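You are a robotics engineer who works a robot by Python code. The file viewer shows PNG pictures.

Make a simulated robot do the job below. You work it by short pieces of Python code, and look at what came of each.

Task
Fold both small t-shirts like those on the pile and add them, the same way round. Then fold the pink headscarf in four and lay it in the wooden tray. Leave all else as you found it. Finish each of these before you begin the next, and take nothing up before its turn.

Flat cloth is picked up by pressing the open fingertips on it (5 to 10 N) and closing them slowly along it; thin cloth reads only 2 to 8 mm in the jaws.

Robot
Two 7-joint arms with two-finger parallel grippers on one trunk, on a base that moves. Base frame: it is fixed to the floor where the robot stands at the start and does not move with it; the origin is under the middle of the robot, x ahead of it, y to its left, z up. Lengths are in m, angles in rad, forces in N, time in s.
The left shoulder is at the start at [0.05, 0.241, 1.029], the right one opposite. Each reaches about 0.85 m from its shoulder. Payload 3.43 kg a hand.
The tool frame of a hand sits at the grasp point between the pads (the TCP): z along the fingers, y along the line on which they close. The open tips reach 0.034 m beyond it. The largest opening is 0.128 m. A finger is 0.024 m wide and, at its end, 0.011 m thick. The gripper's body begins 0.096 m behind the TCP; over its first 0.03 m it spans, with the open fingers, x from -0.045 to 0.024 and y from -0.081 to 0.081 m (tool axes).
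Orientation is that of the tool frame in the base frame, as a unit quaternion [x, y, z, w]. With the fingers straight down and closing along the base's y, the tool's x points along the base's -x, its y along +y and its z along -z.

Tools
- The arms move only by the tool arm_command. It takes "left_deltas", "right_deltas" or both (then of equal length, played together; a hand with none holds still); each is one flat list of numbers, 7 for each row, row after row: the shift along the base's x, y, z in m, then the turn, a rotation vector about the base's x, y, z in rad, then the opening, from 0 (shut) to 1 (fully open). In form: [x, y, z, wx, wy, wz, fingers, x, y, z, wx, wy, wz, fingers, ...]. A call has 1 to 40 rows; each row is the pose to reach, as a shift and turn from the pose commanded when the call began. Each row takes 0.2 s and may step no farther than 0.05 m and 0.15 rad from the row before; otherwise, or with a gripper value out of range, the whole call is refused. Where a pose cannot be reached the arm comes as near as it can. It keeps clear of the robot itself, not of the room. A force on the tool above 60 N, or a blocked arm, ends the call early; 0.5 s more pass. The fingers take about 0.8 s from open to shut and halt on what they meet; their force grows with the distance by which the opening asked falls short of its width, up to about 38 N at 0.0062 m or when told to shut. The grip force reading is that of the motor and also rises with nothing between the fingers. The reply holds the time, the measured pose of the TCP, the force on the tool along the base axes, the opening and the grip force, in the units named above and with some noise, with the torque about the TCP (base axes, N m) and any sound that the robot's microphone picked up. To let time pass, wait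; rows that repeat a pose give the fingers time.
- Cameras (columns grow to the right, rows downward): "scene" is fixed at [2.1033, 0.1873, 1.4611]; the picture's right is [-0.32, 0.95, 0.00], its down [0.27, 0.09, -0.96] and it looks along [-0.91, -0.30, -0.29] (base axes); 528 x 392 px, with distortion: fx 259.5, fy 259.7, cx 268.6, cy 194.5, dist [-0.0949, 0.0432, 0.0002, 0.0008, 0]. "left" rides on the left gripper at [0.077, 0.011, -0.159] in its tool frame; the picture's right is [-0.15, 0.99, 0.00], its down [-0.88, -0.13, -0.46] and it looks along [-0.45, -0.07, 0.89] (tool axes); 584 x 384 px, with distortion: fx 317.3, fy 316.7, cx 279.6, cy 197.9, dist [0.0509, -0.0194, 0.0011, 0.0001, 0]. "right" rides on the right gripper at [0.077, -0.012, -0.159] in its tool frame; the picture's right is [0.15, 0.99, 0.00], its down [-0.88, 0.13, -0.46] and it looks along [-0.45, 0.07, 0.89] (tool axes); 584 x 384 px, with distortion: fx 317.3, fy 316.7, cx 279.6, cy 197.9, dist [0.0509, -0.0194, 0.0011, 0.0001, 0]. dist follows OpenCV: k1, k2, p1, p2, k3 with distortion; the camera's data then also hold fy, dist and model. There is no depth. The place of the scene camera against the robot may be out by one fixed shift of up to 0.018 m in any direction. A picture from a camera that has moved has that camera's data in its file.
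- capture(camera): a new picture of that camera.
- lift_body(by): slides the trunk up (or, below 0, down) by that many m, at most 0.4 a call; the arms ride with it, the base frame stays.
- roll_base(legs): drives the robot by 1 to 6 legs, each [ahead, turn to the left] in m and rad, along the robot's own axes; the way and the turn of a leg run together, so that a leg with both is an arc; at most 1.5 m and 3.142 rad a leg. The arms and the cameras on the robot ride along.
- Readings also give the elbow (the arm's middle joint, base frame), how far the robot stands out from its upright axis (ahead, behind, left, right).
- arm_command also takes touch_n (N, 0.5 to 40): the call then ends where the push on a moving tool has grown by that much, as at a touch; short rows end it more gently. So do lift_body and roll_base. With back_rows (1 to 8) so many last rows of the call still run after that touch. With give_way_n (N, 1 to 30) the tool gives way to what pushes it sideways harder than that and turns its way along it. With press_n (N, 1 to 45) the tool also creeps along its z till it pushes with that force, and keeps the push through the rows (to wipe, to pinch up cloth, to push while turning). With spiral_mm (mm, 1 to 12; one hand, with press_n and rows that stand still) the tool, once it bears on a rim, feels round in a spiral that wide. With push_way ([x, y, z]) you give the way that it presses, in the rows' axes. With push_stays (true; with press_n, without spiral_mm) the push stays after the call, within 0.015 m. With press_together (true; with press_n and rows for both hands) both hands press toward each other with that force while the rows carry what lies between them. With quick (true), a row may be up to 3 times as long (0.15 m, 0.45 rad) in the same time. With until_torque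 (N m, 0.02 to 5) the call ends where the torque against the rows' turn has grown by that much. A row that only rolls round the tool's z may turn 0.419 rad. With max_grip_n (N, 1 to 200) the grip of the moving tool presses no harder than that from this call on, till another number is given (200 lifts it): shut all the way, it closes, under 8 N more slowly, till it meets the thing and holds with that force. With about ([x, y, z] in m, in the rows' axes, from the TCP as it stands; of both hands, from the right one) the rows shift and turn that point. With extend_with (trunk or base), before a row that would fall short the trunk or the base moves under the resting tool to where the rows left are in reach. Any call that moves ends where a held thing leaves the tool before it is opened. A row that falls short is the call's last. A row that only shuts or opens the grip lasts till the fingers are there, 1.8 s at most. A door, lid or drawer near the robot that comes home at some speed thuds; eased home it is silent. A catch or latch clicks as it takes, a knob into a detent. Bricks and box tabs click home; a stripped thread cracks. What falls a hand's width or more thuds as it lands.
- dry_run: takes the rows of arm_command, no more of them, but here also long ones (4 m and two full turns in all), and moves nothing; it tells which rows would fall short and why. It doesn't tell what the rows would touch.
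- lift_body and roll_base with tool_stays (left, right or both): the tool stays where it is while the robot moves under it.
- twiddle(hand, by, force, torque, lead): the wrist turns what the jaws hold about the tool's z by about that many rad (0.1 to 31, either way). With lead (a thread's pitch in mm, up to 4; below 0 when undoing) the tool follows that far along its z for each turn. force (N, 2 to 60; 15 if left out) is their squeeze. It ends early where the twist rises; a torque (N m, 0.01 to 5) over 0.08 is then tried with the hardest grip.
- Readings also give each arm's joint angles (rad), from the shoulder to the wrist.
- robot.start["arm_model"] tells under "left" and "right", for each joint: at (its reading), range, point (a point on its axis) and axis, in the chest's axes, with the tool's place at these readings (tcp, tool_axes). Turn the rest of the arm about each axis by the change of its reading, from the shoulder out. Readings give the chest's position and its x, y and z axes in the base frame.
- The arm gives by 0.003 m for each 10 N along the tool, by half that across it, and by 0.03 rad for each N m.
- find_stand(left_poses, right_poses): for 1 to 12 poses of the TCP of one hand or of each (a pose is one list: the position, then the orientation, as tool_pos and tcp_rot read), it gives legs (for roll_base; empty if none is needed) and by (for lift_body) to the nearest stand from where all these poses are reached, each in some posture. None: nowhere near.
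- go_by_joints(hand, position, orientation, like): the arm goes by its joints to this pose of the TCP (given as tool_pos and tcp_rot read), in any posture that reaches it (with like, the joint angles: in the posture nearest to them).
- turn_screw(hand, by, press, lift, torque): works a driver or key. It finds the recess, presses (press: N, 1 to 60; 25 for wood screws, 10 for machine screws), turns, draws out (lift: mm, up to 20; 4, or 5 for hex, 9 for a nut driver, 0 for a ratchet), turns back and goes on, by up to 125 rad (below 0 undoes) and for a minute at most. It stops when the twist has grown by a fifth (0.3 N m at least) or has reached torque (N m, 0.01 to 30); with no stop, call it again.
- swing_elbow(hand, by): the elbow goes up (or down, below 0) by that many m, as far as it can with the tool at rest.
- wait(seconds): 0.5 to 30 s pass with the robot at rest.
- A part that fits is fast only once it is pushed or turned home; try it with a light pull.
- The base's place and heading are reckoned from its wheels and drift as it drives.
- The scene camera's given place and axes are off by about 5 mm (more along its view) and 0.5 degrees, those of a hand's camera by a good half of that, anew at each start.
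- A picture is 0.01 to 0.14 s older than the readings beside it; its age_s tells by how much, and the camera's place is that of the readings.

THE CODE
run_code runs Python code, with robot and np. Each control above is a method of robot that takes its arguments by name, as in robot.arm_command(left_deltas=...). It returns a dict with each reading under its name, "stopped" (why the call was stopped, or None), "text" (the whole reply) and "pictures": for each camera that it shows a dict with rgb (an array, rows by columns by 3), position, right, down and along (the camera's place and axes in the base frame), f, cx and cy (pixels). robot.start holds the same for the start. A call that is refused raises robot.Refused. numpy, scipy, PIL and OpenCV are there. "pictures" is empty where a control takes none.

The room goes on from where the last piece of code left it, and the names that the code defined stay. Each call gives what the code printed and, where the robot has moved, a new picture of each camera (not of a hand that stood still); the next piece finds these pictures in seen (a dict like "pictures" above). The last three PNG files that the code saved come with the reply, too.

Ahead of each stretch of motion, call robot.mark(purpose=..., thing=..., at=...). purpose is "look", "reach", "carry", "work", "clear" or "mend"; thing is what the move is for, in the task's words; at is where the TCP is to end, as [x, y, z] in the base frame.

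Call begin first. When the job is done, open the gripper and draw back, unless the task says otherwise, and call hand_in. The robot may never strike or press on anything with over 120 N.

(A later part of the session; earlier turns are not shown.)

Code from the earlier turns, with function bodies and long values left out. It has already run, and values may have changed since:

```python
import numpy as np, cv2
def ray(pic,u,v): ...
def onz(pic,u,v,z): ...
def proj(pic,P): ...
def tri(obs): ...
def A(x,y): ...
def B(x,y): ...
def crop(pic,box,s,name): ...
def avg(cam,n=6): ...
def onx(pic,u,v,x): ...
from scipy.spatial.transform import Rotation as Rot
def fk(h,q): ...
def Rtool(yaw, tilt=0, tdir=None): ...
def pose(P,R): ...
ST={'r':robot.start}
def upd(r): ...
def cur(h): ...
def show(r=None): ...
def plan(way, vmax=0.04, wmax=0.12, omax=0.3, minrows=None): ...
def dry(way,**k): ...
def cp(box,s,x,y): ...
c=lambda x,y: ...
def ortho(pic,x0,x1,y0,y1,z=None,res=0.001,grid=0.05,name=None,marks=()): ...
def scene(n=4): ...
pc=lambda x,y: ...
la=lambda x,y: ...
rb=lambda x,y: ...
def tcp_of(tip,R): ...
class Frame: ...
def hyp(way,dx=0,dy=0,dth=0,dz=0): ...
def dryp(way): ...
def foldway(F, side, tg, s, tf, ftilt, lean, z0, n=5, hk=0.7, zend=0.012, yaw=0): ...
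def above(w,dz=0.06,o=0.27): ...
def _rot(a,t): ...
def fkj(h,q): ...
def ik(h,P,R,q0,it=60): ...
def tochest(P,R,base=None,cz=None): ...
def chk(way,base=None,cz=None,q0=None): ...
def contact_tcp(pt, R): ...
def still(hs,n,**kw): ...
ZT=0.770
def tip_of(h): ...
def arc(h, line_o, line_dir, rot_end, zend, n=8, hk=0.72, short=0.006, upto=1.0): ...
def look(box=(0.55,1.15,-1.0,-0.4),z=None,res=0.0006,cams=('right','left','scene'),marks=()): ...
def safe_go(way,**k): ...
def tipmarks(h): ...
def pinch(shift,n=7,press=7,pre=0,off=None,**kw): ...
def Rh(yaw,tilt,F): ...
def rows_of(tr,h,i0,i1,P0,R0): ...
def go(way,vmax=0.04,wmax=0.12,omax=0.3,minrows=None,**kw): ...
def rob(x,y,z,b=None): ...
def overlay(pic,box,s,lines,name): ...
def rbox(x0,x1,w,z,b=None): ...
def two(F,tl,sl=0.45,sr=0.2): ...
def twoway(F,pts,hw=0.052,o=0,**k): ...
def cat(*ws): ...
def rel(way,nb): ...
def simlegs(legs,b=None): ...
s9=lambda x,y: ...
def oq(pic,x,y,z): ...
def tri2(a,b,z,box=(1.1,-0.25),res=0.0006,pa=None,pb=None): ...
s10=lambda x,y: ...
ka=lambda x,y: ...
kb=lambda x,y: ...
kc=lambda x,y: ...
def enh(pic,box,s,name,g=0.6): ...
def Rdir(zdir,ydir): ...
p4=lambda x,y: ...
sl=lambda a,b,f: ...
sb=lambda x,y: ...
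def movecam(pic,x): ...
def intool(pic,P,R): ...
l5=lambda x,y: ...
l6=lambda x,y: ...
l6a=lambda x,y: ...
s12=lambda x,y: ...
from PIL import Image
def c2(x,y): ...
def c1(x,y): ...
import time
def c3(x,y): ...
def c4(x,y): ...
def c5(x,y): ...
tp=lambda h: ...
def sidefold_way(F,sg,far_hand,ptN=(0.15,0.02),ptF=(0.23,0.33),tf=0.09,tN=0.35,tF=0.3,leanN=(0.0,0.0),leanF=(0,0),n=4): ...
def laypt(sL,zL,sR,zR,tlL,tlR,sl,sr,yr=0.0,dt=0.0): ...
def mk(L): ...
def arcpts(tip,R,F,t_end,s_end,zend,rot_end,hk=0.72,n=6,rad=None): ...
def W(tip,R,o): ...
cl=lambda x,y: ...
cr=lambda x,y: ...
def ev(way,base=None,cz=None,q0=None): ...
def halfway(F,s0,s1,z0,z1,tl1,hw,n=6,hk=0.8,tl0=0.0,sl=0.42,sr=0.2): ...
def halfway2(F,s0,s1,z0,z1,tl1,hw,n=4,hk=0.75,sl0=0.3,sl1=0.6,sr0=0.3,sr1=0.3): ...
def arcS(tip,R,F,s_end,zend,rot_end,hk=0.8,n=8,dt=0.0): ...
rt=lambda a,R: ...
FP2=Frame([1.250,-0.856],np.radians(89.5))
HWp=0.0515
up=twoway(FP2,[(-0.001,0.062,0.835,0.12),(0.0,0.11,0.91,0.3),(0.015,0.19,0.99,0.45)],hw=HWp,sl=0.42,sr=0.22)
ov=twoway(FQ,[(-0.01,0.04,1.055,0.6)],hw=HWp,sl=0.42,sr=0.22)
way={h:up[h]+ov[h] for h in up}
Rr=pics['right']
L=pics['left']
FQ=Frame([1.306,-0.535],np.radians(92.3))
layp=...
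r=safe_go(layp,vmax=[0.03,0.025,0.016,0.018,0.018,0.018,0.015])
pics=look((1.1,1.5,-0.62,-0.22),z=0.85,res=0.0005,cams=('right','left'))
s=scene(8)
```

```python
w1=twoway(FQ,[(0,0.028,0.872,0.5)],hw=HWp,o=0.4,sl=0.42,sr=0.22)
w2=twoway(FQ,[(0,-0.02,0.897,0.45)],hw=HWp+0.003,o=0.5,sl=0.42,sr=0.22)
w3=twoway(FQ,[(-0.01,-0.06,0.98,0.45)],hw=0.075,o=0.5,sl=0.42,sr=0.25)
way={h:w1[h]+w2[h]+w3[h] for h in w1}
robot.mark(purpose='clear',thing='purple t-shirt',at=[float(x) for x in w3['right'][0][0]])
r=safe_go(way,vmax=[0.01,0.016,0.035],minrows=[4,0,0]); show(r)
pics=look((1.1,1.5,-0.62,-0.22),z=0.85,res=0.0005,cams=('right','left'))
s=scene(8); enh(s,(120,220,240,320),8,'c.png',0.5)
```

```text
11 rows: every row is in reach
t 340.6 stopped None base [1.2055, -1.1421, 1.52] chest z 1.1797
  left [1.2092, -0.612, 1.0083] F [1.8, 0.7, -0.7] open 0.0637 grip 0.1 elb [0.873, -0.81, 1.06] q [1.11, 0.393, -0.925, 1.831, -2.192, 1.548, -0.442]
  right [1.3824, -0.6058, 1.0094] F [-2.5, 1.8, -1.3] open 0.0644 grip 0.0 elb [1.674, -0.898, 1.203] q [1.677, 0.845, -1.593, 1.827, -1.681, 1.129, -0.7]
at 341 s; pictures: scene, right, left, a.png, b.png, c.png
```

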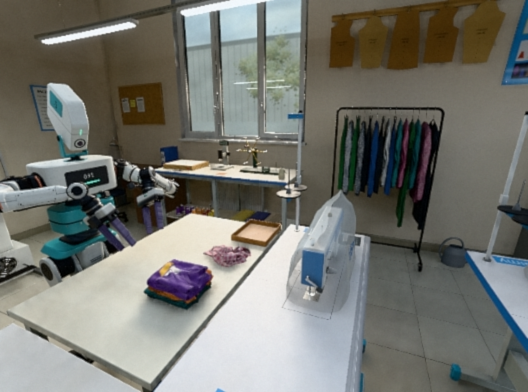

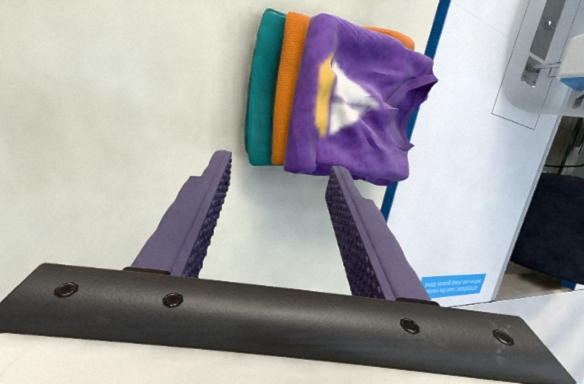

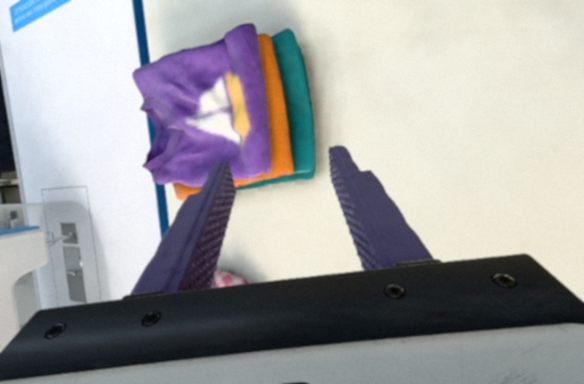

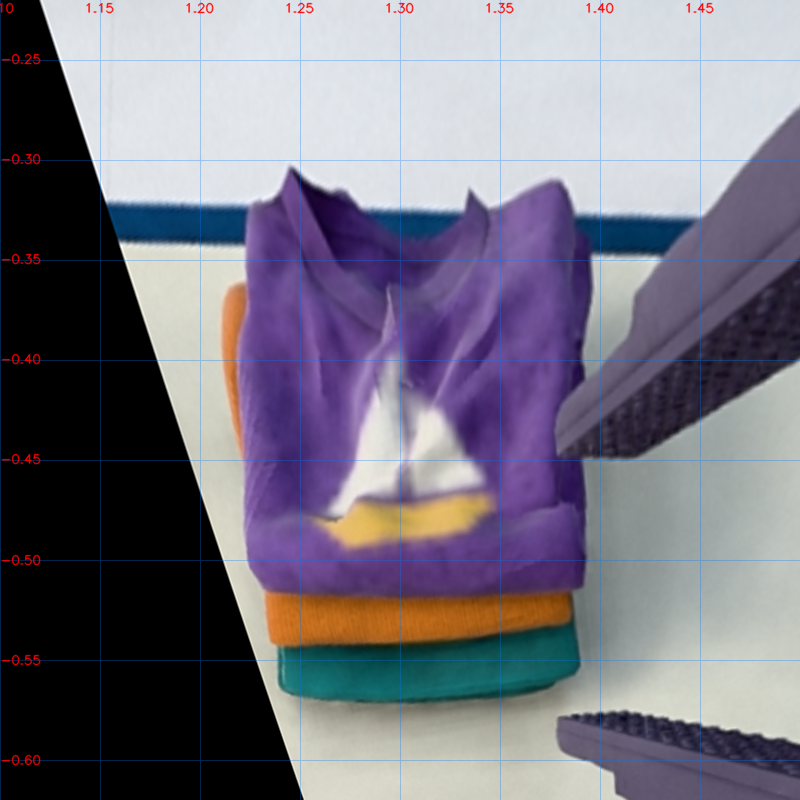

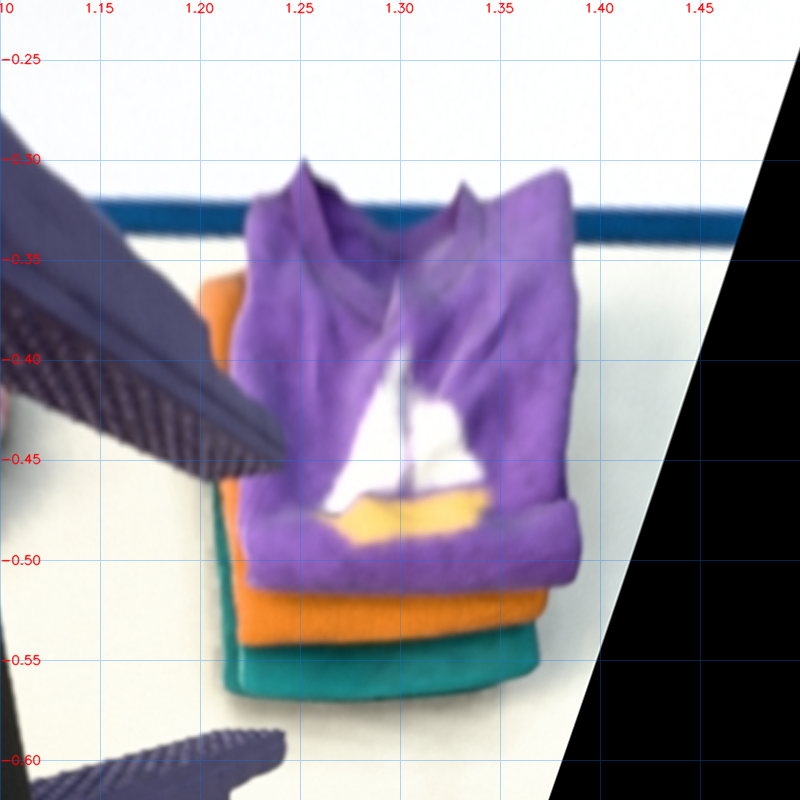

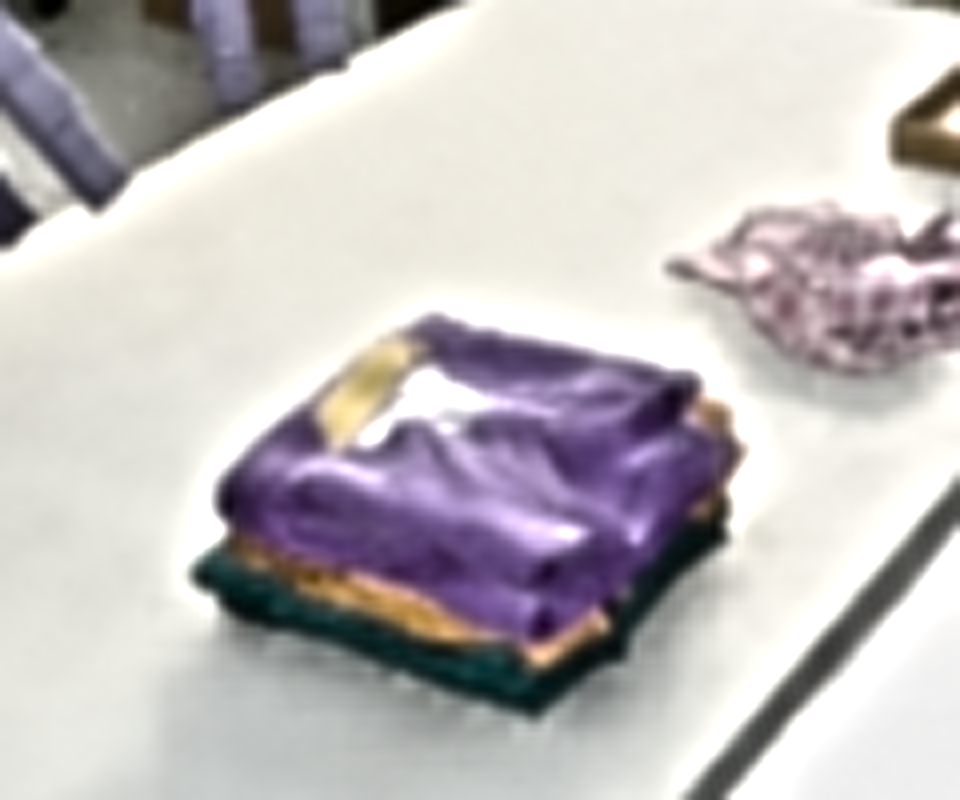

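```python
Rr=avg('right',8); L=avg('left',8)
enh(L,(110,10,330,210),4.5,'a.png',0.8); enh(Rr,(230,0,450,200),4.5,'b.png',0.7)
```

```text
at 341 s; pictures: a.png, b.png
```

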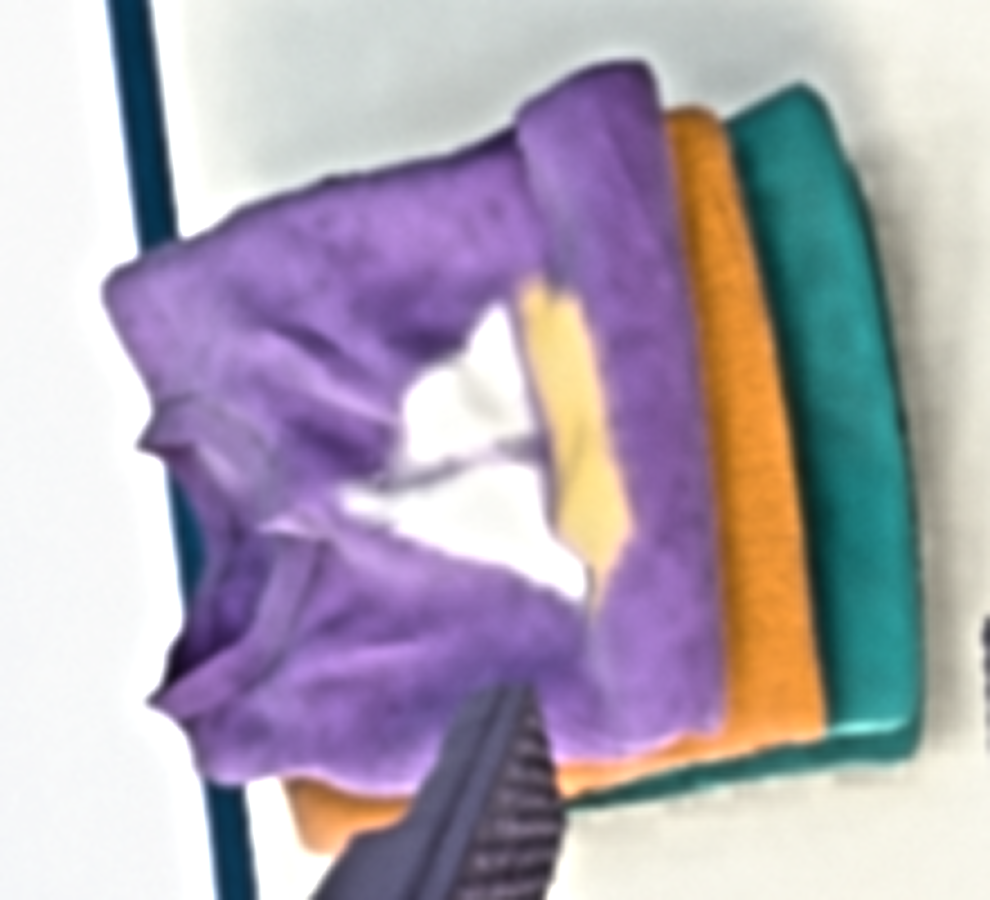

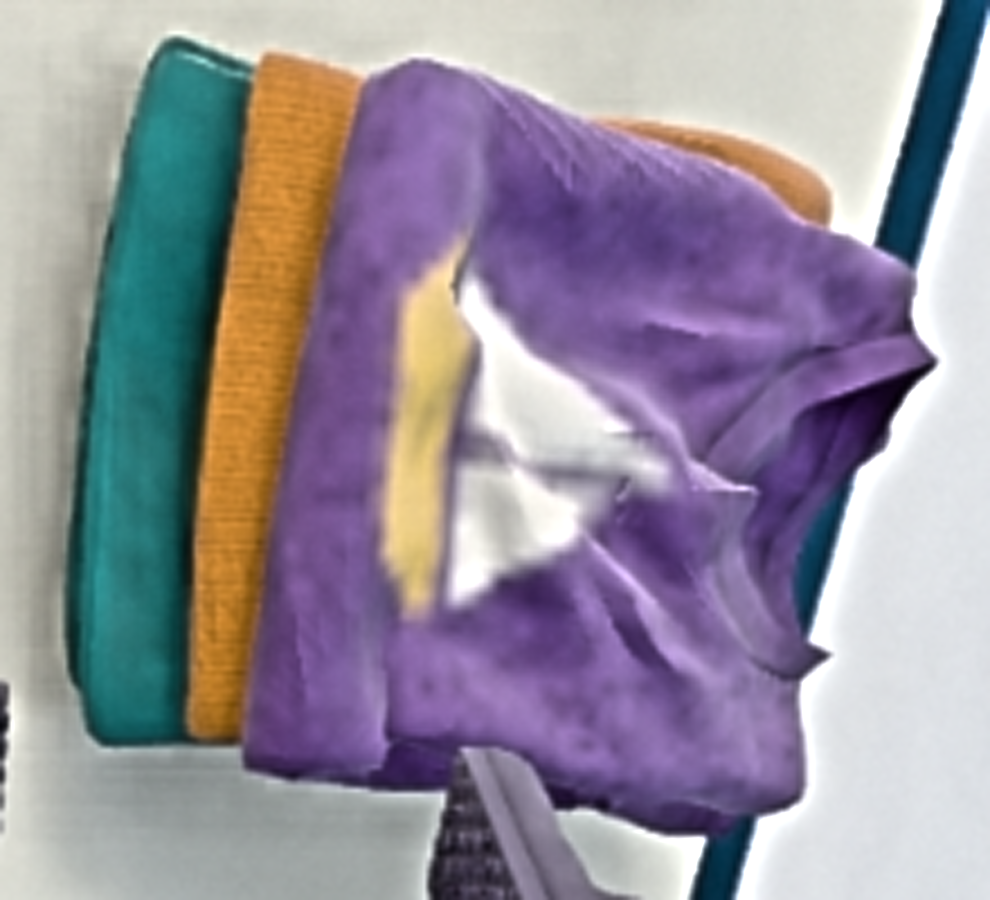

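```python
cl=lambda x,y:(110+x/4.5,10+y/4.5); cr=lambda x,y:(230+x/4.5,y/4.5)
for nm,a,b in [('collar L',(150,703),(937,360)),('collar R',(138,442),(830,655)),('collar front',(268,527),(752,490)),('sail R',(500,305),(450,603)),('sail L',(586,598),(462,282)),('mast foot',(535,448),(460,447)),('hull nearL',(630,535),(403,293)),('hull nearR',(575,295),(385,568)),('roll R',(515,120),(385,768)),('corner R',(650,68),(245,765)),('shoulder R',(105,285),(802,800)),('orange L',(828,735),(265,55)),('teal L',(915,720),(165,42))]:
    p,e=tri([(L,*cl(*a)),(Rr,*cr(*b))]); print(nm,p.round(4),np.round(e,1).tolist())
```

```text
collar L [ 1.2493 -0.3186  0.8631] [[0.2, 0.0], [0.2, -0.0]]
collar R [ 1.3345 -0.3023  0.8414] [[0.2, 0.0], [0.2, 0.0]]
collar front [ 1.2956 -0.3706  0.8566] [[-0.0, 0.0], [-0.0, -0.0]]
sail R [ 1.3418 -0.4571  0.8468] [[0.5, -0.0], [0.5, 0.1]]
sail L [ 1.2629 -0.468   0.8377] [[0.5, -0.0], [0.5, 0.0]]
mast foot [ 1.303 -0.464  0.847] [[0.9, -0.1], [0.9, 0.1]]
hull nearL [ 1.2743 -0.4962  0.8555] [[0.5, -0.0], [0.5, 0.0]]
hull nearR [ 1.3367 -0.4846  0.8525] [[-0.1, 0.0], [-0.1, -0.0]]
roll R [ 1.3879 -0.4651  0.843 ] [[-0.1, 0.0], [-0.1, -0.0]]
corner R [ 1.3929 -0.5028  0.8338] [[0.2, 0.0], [0.2, 0.0]]
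shoulder R [ 1.3808 -0.3071  0.8493] [[0.2, 0.0], [0.2, 0.0]]
orange L [ 1.219  -0.5191  0.804 ] [[-0.9, 0.1], [-1.0, -0.2]]
teal L [ 1.2207 -0.5412  0.7926] [[-0.7, 0.1], [-0.8, -0.2]]
at 341 s; pictures: none, as the robot has not moved
```

```python
print({k:v for k,v in ST['r'].items() if 'stand' in k or 'trunk' in k})
b=simlegs([[-0.12,1.45],[0.25,0],[0.13,-1.43]])
```

```text
{'trunk travel left (down, up)': [-0.35, 0.051], 'stands out': [0.6, 0.28, 0.41, 0.52]}
   [ 1.274  -1.2278  2.97  ]
   [ 1.0277 -1.1852  2.97  ]
   [ 0.9523 -1.0928  1.54  ]
at 341 s; pictures: none, as the robot has not moved
```

```python
legs=[[-0.12,1.55],[0.285,0],[0.065,-1.53]]
b=simlegs(legs)
robot.mark(purpose='reach',thing='pink headscarf',at=[0.96,-0.63,1.0])
r=upd(robot.roll_base(legs=legs)); show(r)
print(tip_of('left'),tip_of('right'))
pics=look((0.5,1.45,-1.0,-0.2),z=0.775,res=0.001)
```

```text
[ 1.2773 -1.2233  3.07  ]
   [ 0.993  -1.2029  3.07  ]
   [ 0.9536 -1.1592  1.54  ]
t 350.1 stopped None base [0.9481, -1.1626, 1.543] chest z 1.1797
  left [0.944, -0.6349, 1.0081] F [0.9, 1.1, 0.1] open 0.0637 grip 0.1 elb [0.614, -0.842, 1.061] q [1.112, 0.389, -0.927, 1.827, -2.192, 1.548, -0.442]
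  right [1.1153, -0.6237, 1.0091] F [-3.0, -0.5, -1.7] open 0.0644 grip 0.0 elb [1.416, -0.906, 1.202] q [1.676, 0.843, -1.592, 1.827, -1.682, 1.131, -0.698]
[ 0.9567 -0.6205  0.98  ] [ 1.1058 -0.61    0.9795]
at 350 s; pictures: scene, right, left, a.png, b.png, c.png
```

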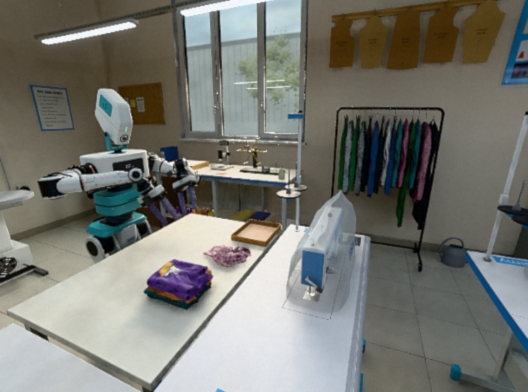

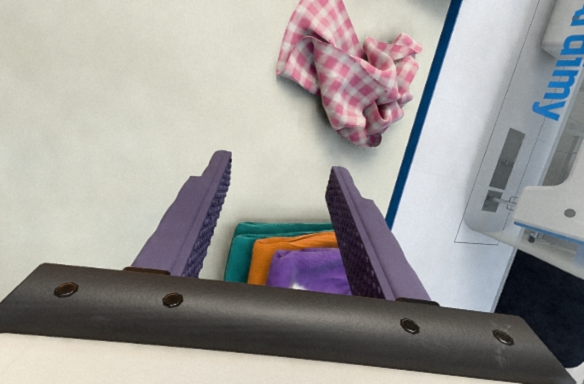

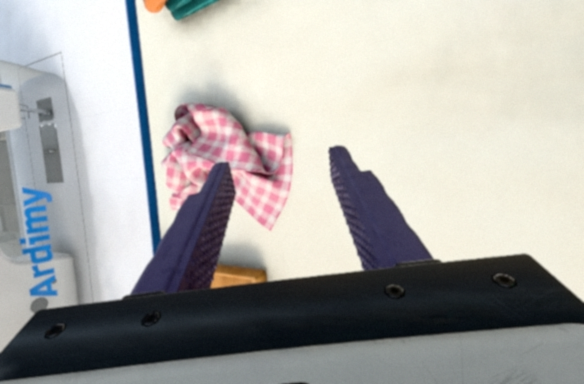

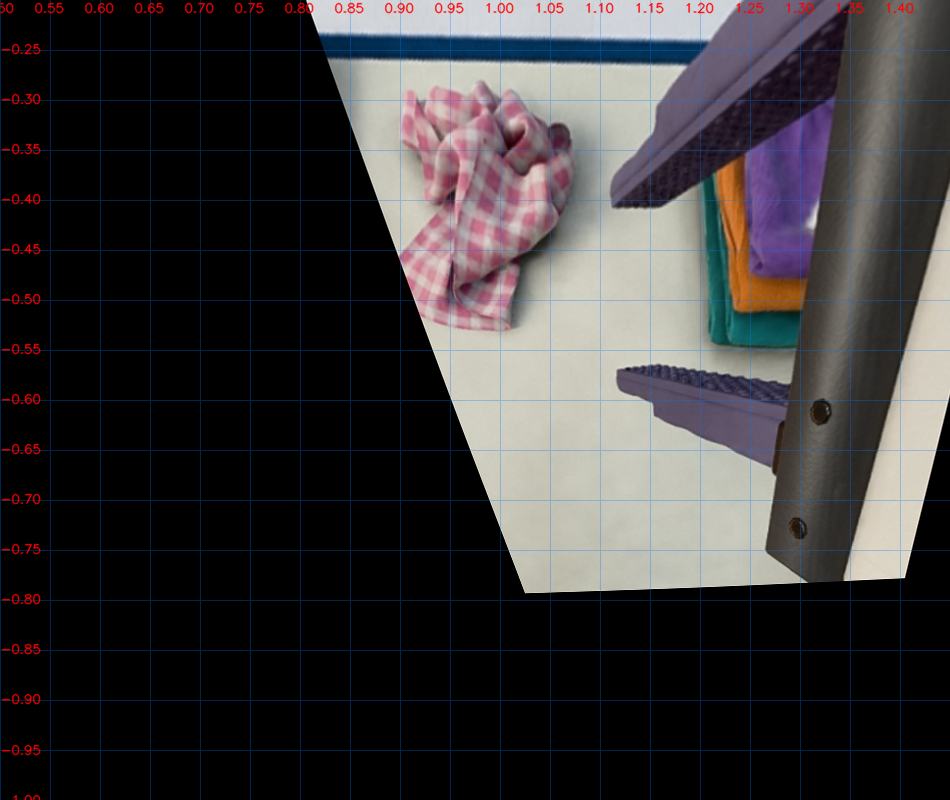

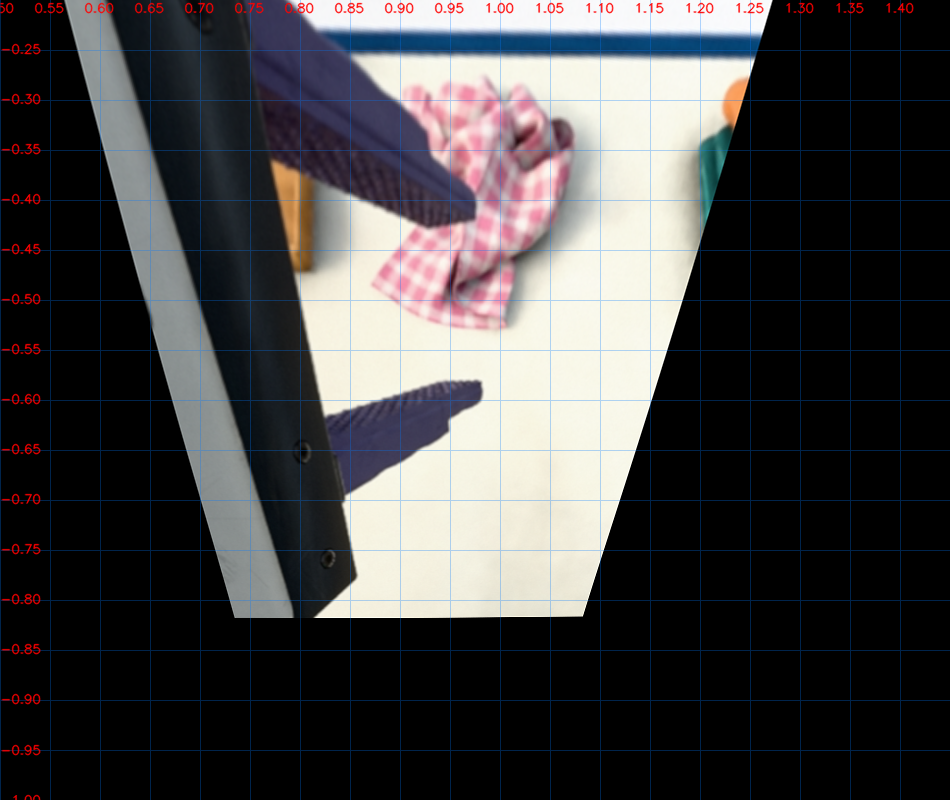

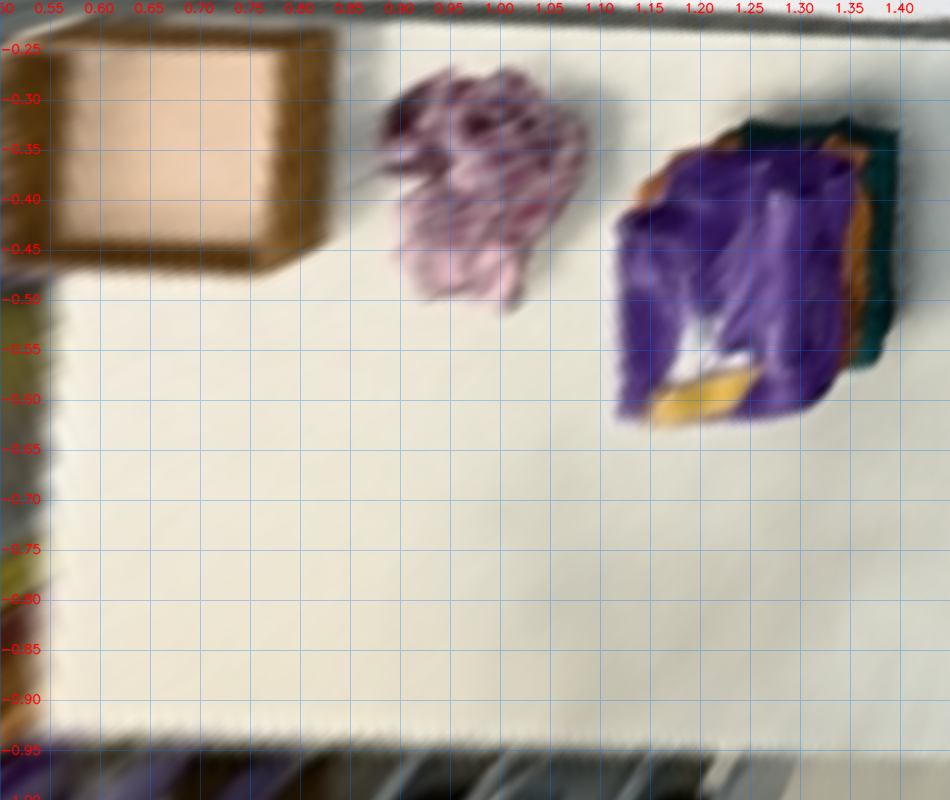

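```python
Rr=avg('right',10); L=avg('left',10); s=scene(10)
def zoomrot(pic,box,sc,name,g=0.8,rot=0):
    enh(pic,box,sc,name,g)
    if rot: Image.open(name).rotate(rot,expand=True).save(name)
zoomrot(Rr,(265,0,435,160),6.2,'a.png',0.9,90)
zoomrot(L,(150,90,310,240),6.5,'b.png',1.2,-90)
enh(s,(195,235,260,275),14,'c.png',0.8)
```

```text
at 350 s; pictures: a.png, b.png, c.png
```

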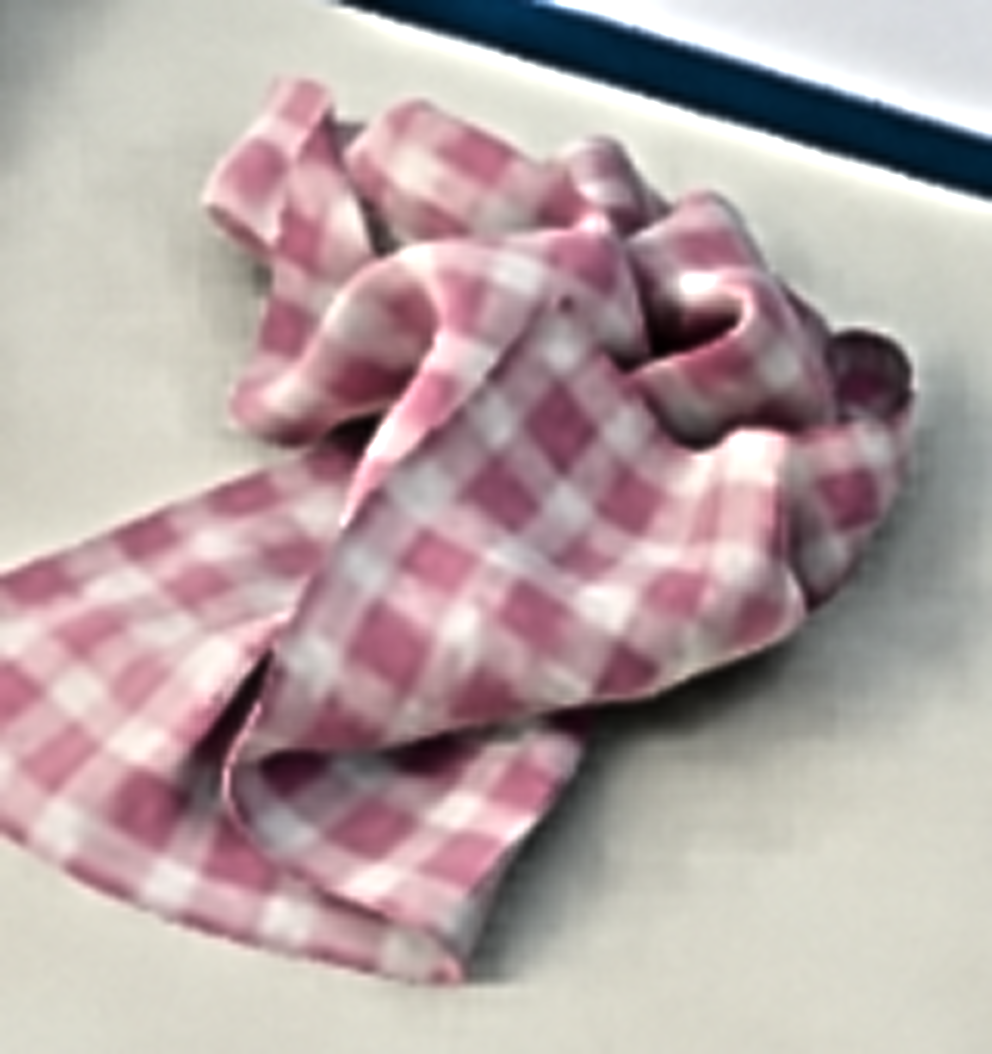

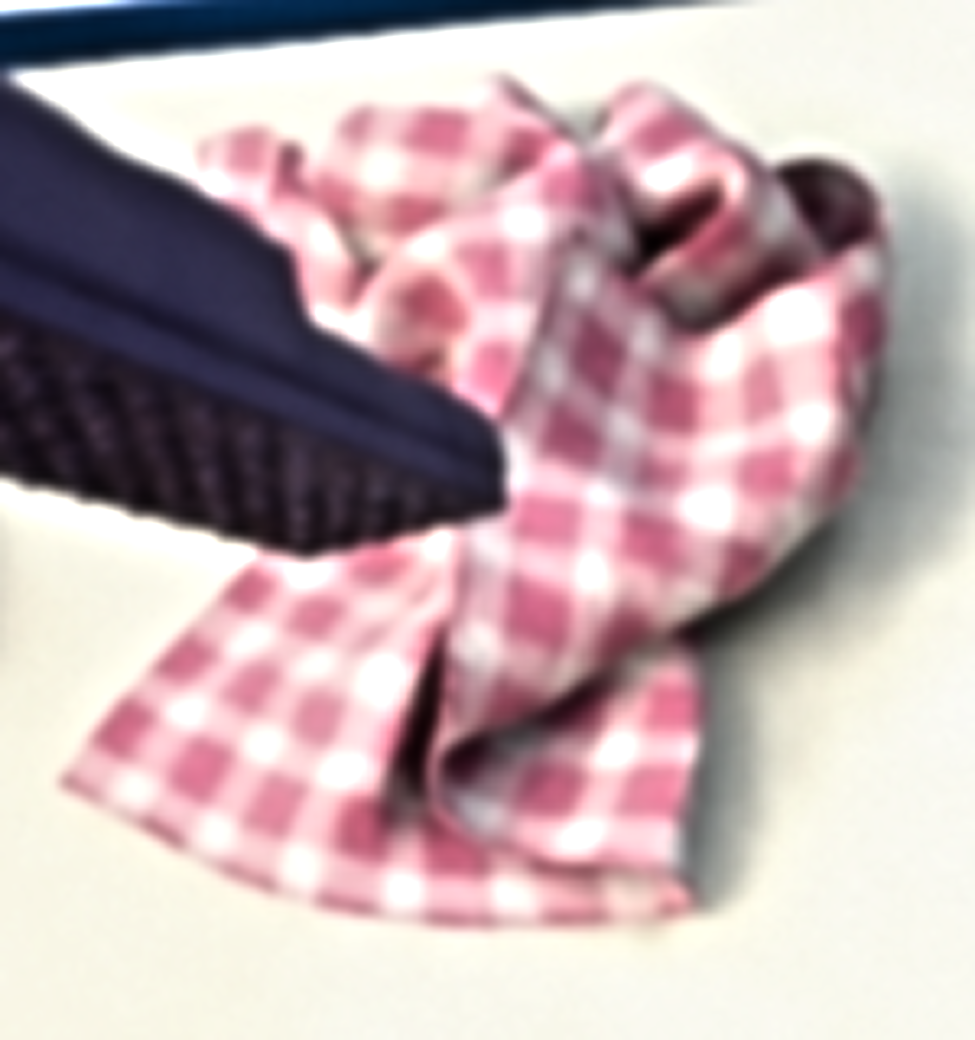

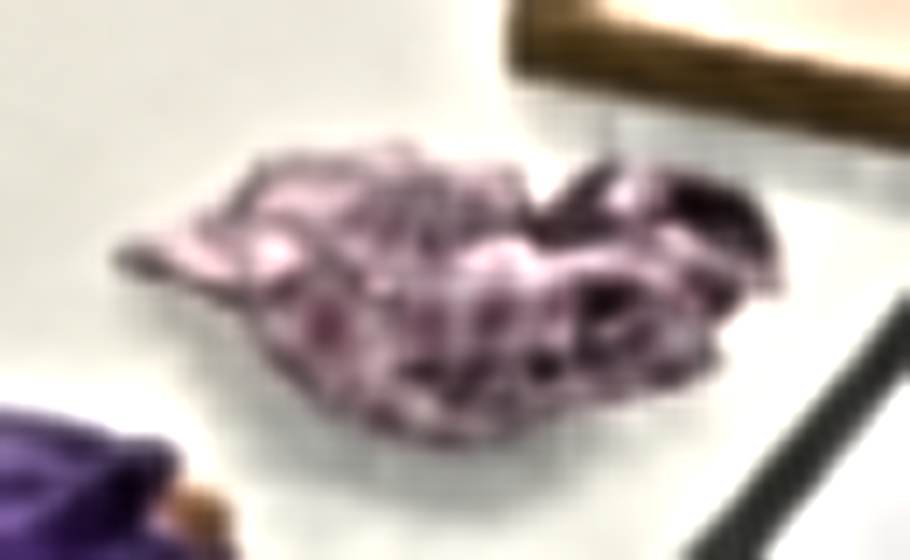

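```python
A=onz(L,271.5,230.0,0.772); print(A)
RL0=Rtool(np.radians(96),0.45)
bis=np.array([np.cos(np.radians(6)),np.sin(np.radians(6)),0])
pL=A+bis*(0.005+0.016); pL[2]=0
RRv=Rtool(np.radians(-8),-1.35)
way={'left':[W([0.90,-0.53,0.89],Rtool(np.radians(125),0.45,np.radians(85)),0.3),(contact_tcp(pL+[0,0,ZT+0.022],RL0),RL0,0.25)],
     'right':[W([1.15,-0.67,1.0],Rot.from_rotvec([0.25,0,0])*Rtool(np.radians(-4),-0.75),0.4),W([1.13,-0.72,1.02],RRv,0.4)]}
_=chk(way)
robot.mark(purpose='reach',thing='pink headscarf',at=[float(x) for x in way['left'][-1][0]])
r=safe_go(way,vmax=[0.04,0.028]); show(r)
pics=look((0.78,1.08,-0.6,-0.35),z=0.772,res=0.0003,cams=('left',))
L=pics['left']; enh(L,(130,40,450,280),3,'b.png',1.0)
print(tip_of('left'))
```

```text
[ 0.8706 -0.4851  0.772 ]
0  l e=0.000 mg=0.57(j6) q=[ 1.3  0.3 -1.3  1.4 -2.2  1.4 -1.5] r e=0.000 mg=0.73(j4) q=[ 1.5  1.2 -1.4  1.8 -1.   1.  -1.2] d=0.290
1  l e=0.000 mg=0.51(j2) q=[ 1.3  0.1 -1.5  0.9 -2.2  1.2 -2.1] r e=0.000 mg=0.78(j4) q=[ 1.1  1.3 -1.4  1.7 -0.3  1.  -1.7] d=0.292
15 rows: every row is in reach
t 353.6 stopped None base [0.9481, -1.1626, 1.543] chest z 1.1797
  left [0.8915, -0.4894, 0.8263] F [1.2, -0.1, 1.6] open 0.0325 grip 0.0 elb [0.7079, -0.815, 1.088] q [1.264, 0.094, -1.464, 0.85, -2.229, 1.159, -2.15]
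  right [1.1627, -0.7246, 1.028] F [-0.1, 2.7, -3.2] open 0.0514 grip 0.1 elb [1.488, -1.036, 1.137] q [1.084, 1.299, -1.304, 1.728, -0.307, 1.004, -1.644]
[ 0.8899 -0.4747  0.7957]
at 354 s; pictures: scene, right, left, a.png, b.png
```

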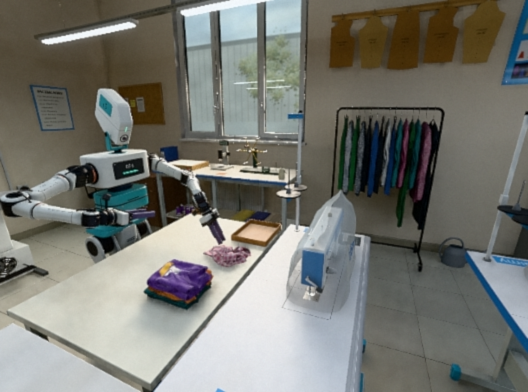

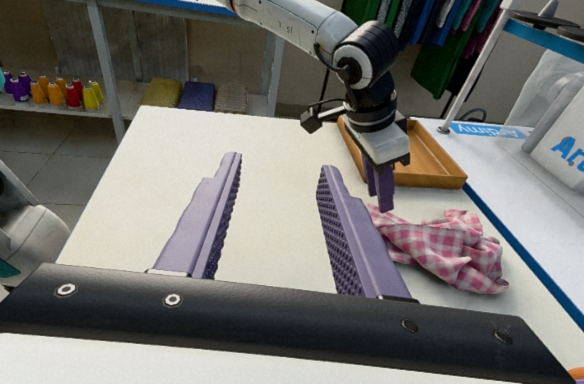

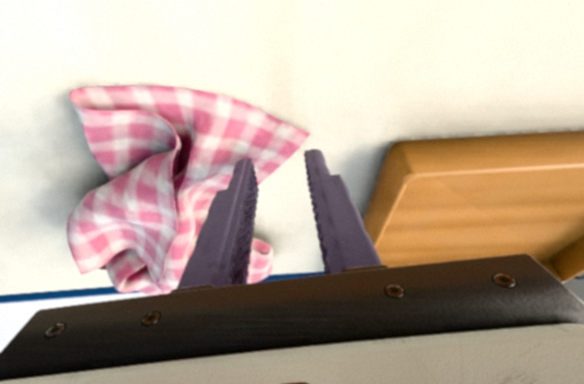

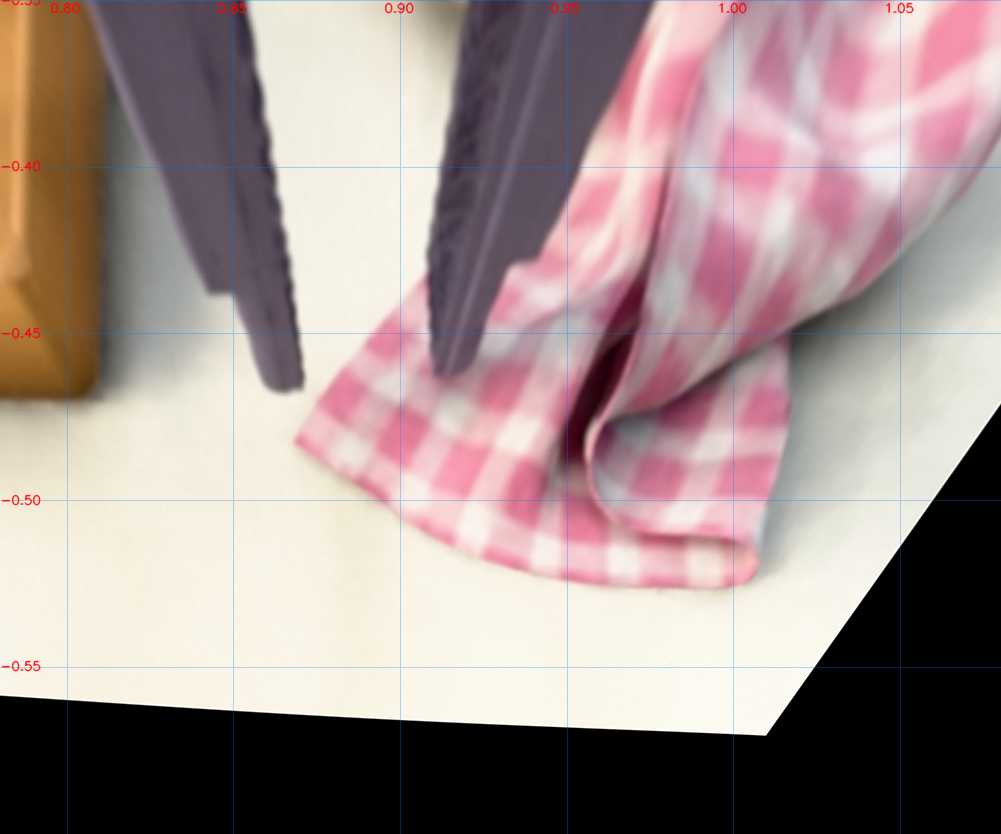

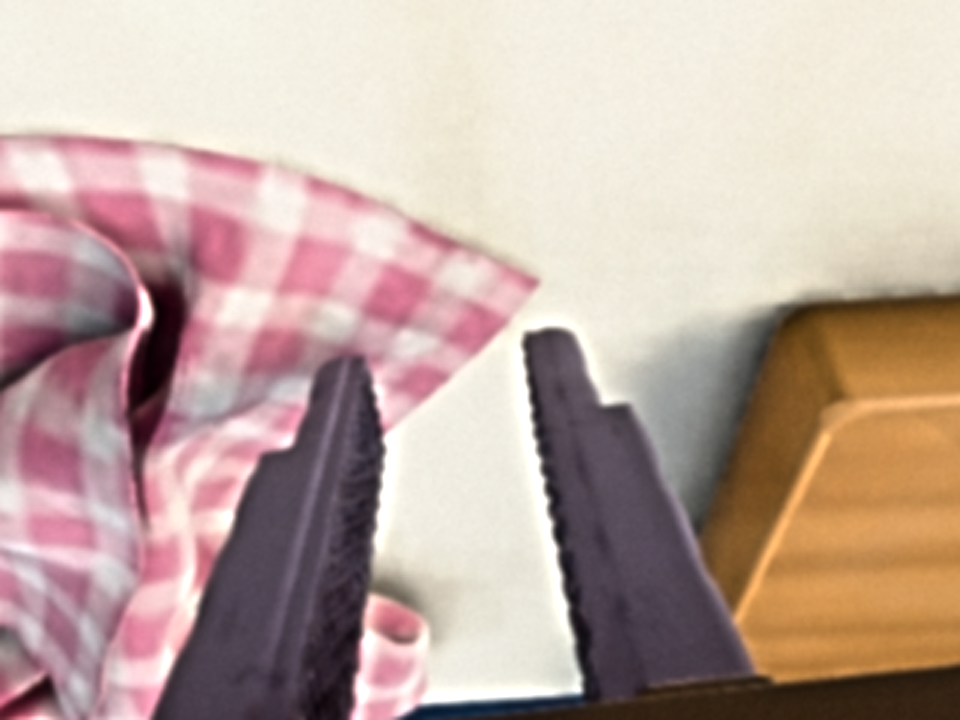

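```python
robot.mark(purpose='reach',thing='pink headscarf',at=[0.898,-0.486,0.806])
r=pinch({'left':bis*0.008},n=8,pre=5,off={'left':[0.0,0.003,-0.012]}); show(r); print(tip_of('left'))
L=avg('left',4); enh(L,(130,40,450,280),3,'b.png',1.0)
```

```text
t 357.2 stopped None base [0.9481, -1.1626, 1.543] chest z 1.1797
  left [0.8992, -0.4852, 0.8069] F [-0.5, 0.2, 6.8] open 0.0018 grip 21.8 elb [0.726, -0.818, 1.08] q [1.239, 0.037, -1.48, 0.747, -2.238, 1.098, -2.162]
  right [1.1627, -0.7249, 1.028] F [-0.1, 2.8, -3.1] open 0.0514 grip 0.0 elb [1.488, -1.035, 1.137] q [1.084, 1.299, -1.304, 1.726, -0.309, 1.004, -1.642]
[ 0.8976 -0.4702  0.7764]
at 357 s; pictures: scene, left, b.png
```

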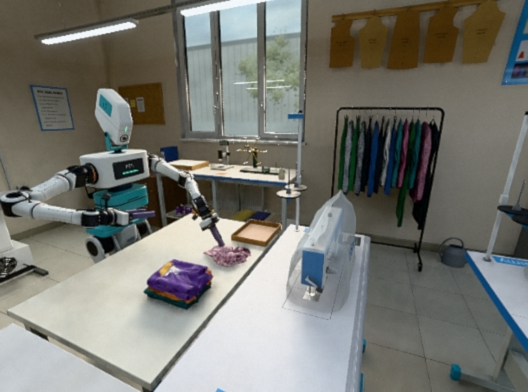

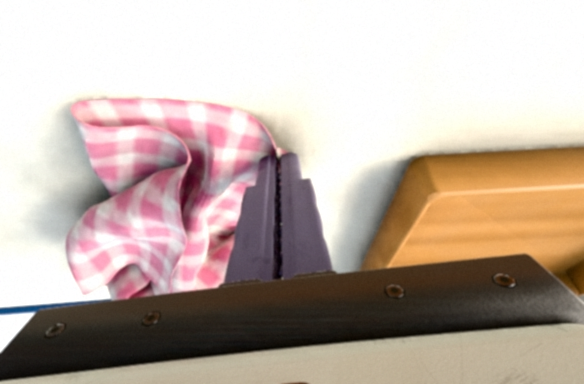

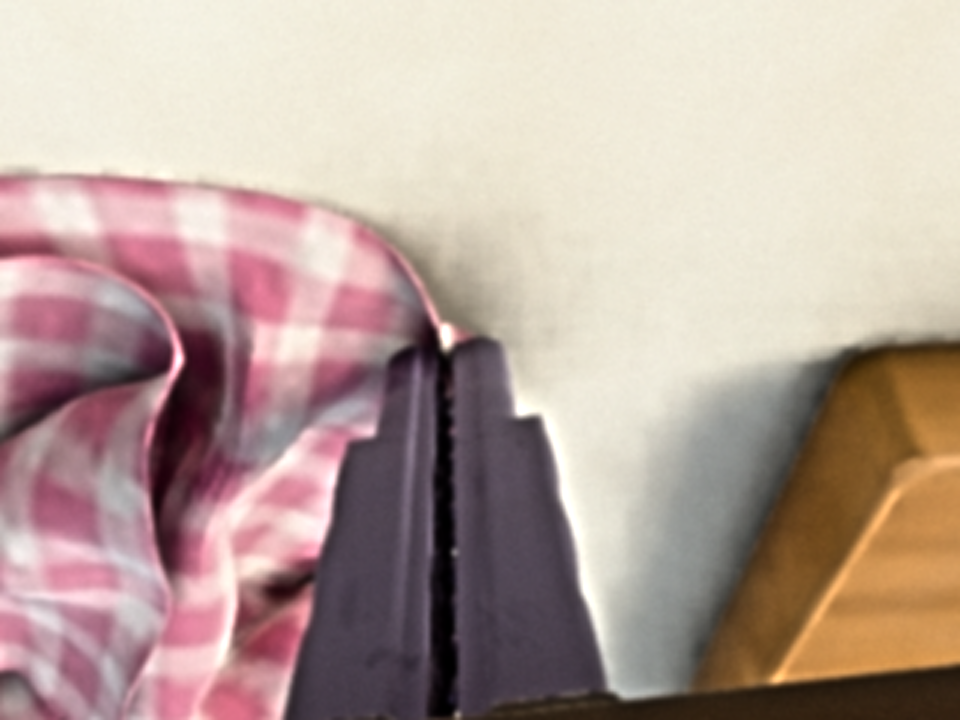

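```python
R1=Rtool(np.radians(115),0.4,np.radians(85)); R2=Rot.from_rotvec([0.3,0,0])*Rtool(np.radians(160),-0.45); R3=Rtool(np.radians(190),-1.1)
way={'left':[W([0.90,-0.50,0.87],R1,0),W([0.92,-0.57,1.10],R2,0),W([0.90,-0.69,1.38],R3,0)]}
_=chk(way)
robot.mark(purpose='carry',thing='pink headscarf',at=[float(x) for x in way['left'][-1][0]])
r=safe_go(way,vmax=[0.022,0.035,0.035]); show(r)
time.sleep(1.0)
Rr=avg('right',6); s=scene(8)
enh(Rr,(130,0,450,280),3.4,'a.png',0.9); enh(s,(140,100,260,270),6,'c.png',0.8)
```

```text
0  l e=0.000 mg=0.62(j2) q=[ 1.3  0.2 -1.3  1.1 -2.2  1.3 -1.8]
1  l e=0.000 mg=0.34(j6) q=[ 1.6  0.3 -1.1  1.1 -1.6  1.7 -1.1]
2  l e=0.000 mg=0.44(j6) q=[ 1.8  0.6 -0.6  1.4 -1.2  1.6 -0.2]
21 rows: every row is in reach
t 361.9 stopped None base [0.9481, -1.1626, 1.543] chest z 1.1789
  left [0.8705, -0.6964, 1.3925] F [1.4, 1.2, -1.2] open 0.0018 grip 21.5 elb [0.58, -0.834, 1.228] q [1.682, 0.485, -0.476, 1.37, -1.278, 1.662, -0.232]
  right [1.1627, -0.7244, 1.0278] F [-0.3, 1.6, -4.0] open 0.0514 grip 0.0 elb [1.488, -1.035, 1.136] q [1.086, 1.3, -1.304, 1.728, -0.309, 1.005, -1.641]
at 363 s; pictures: scene, left, a.png, c.png
```

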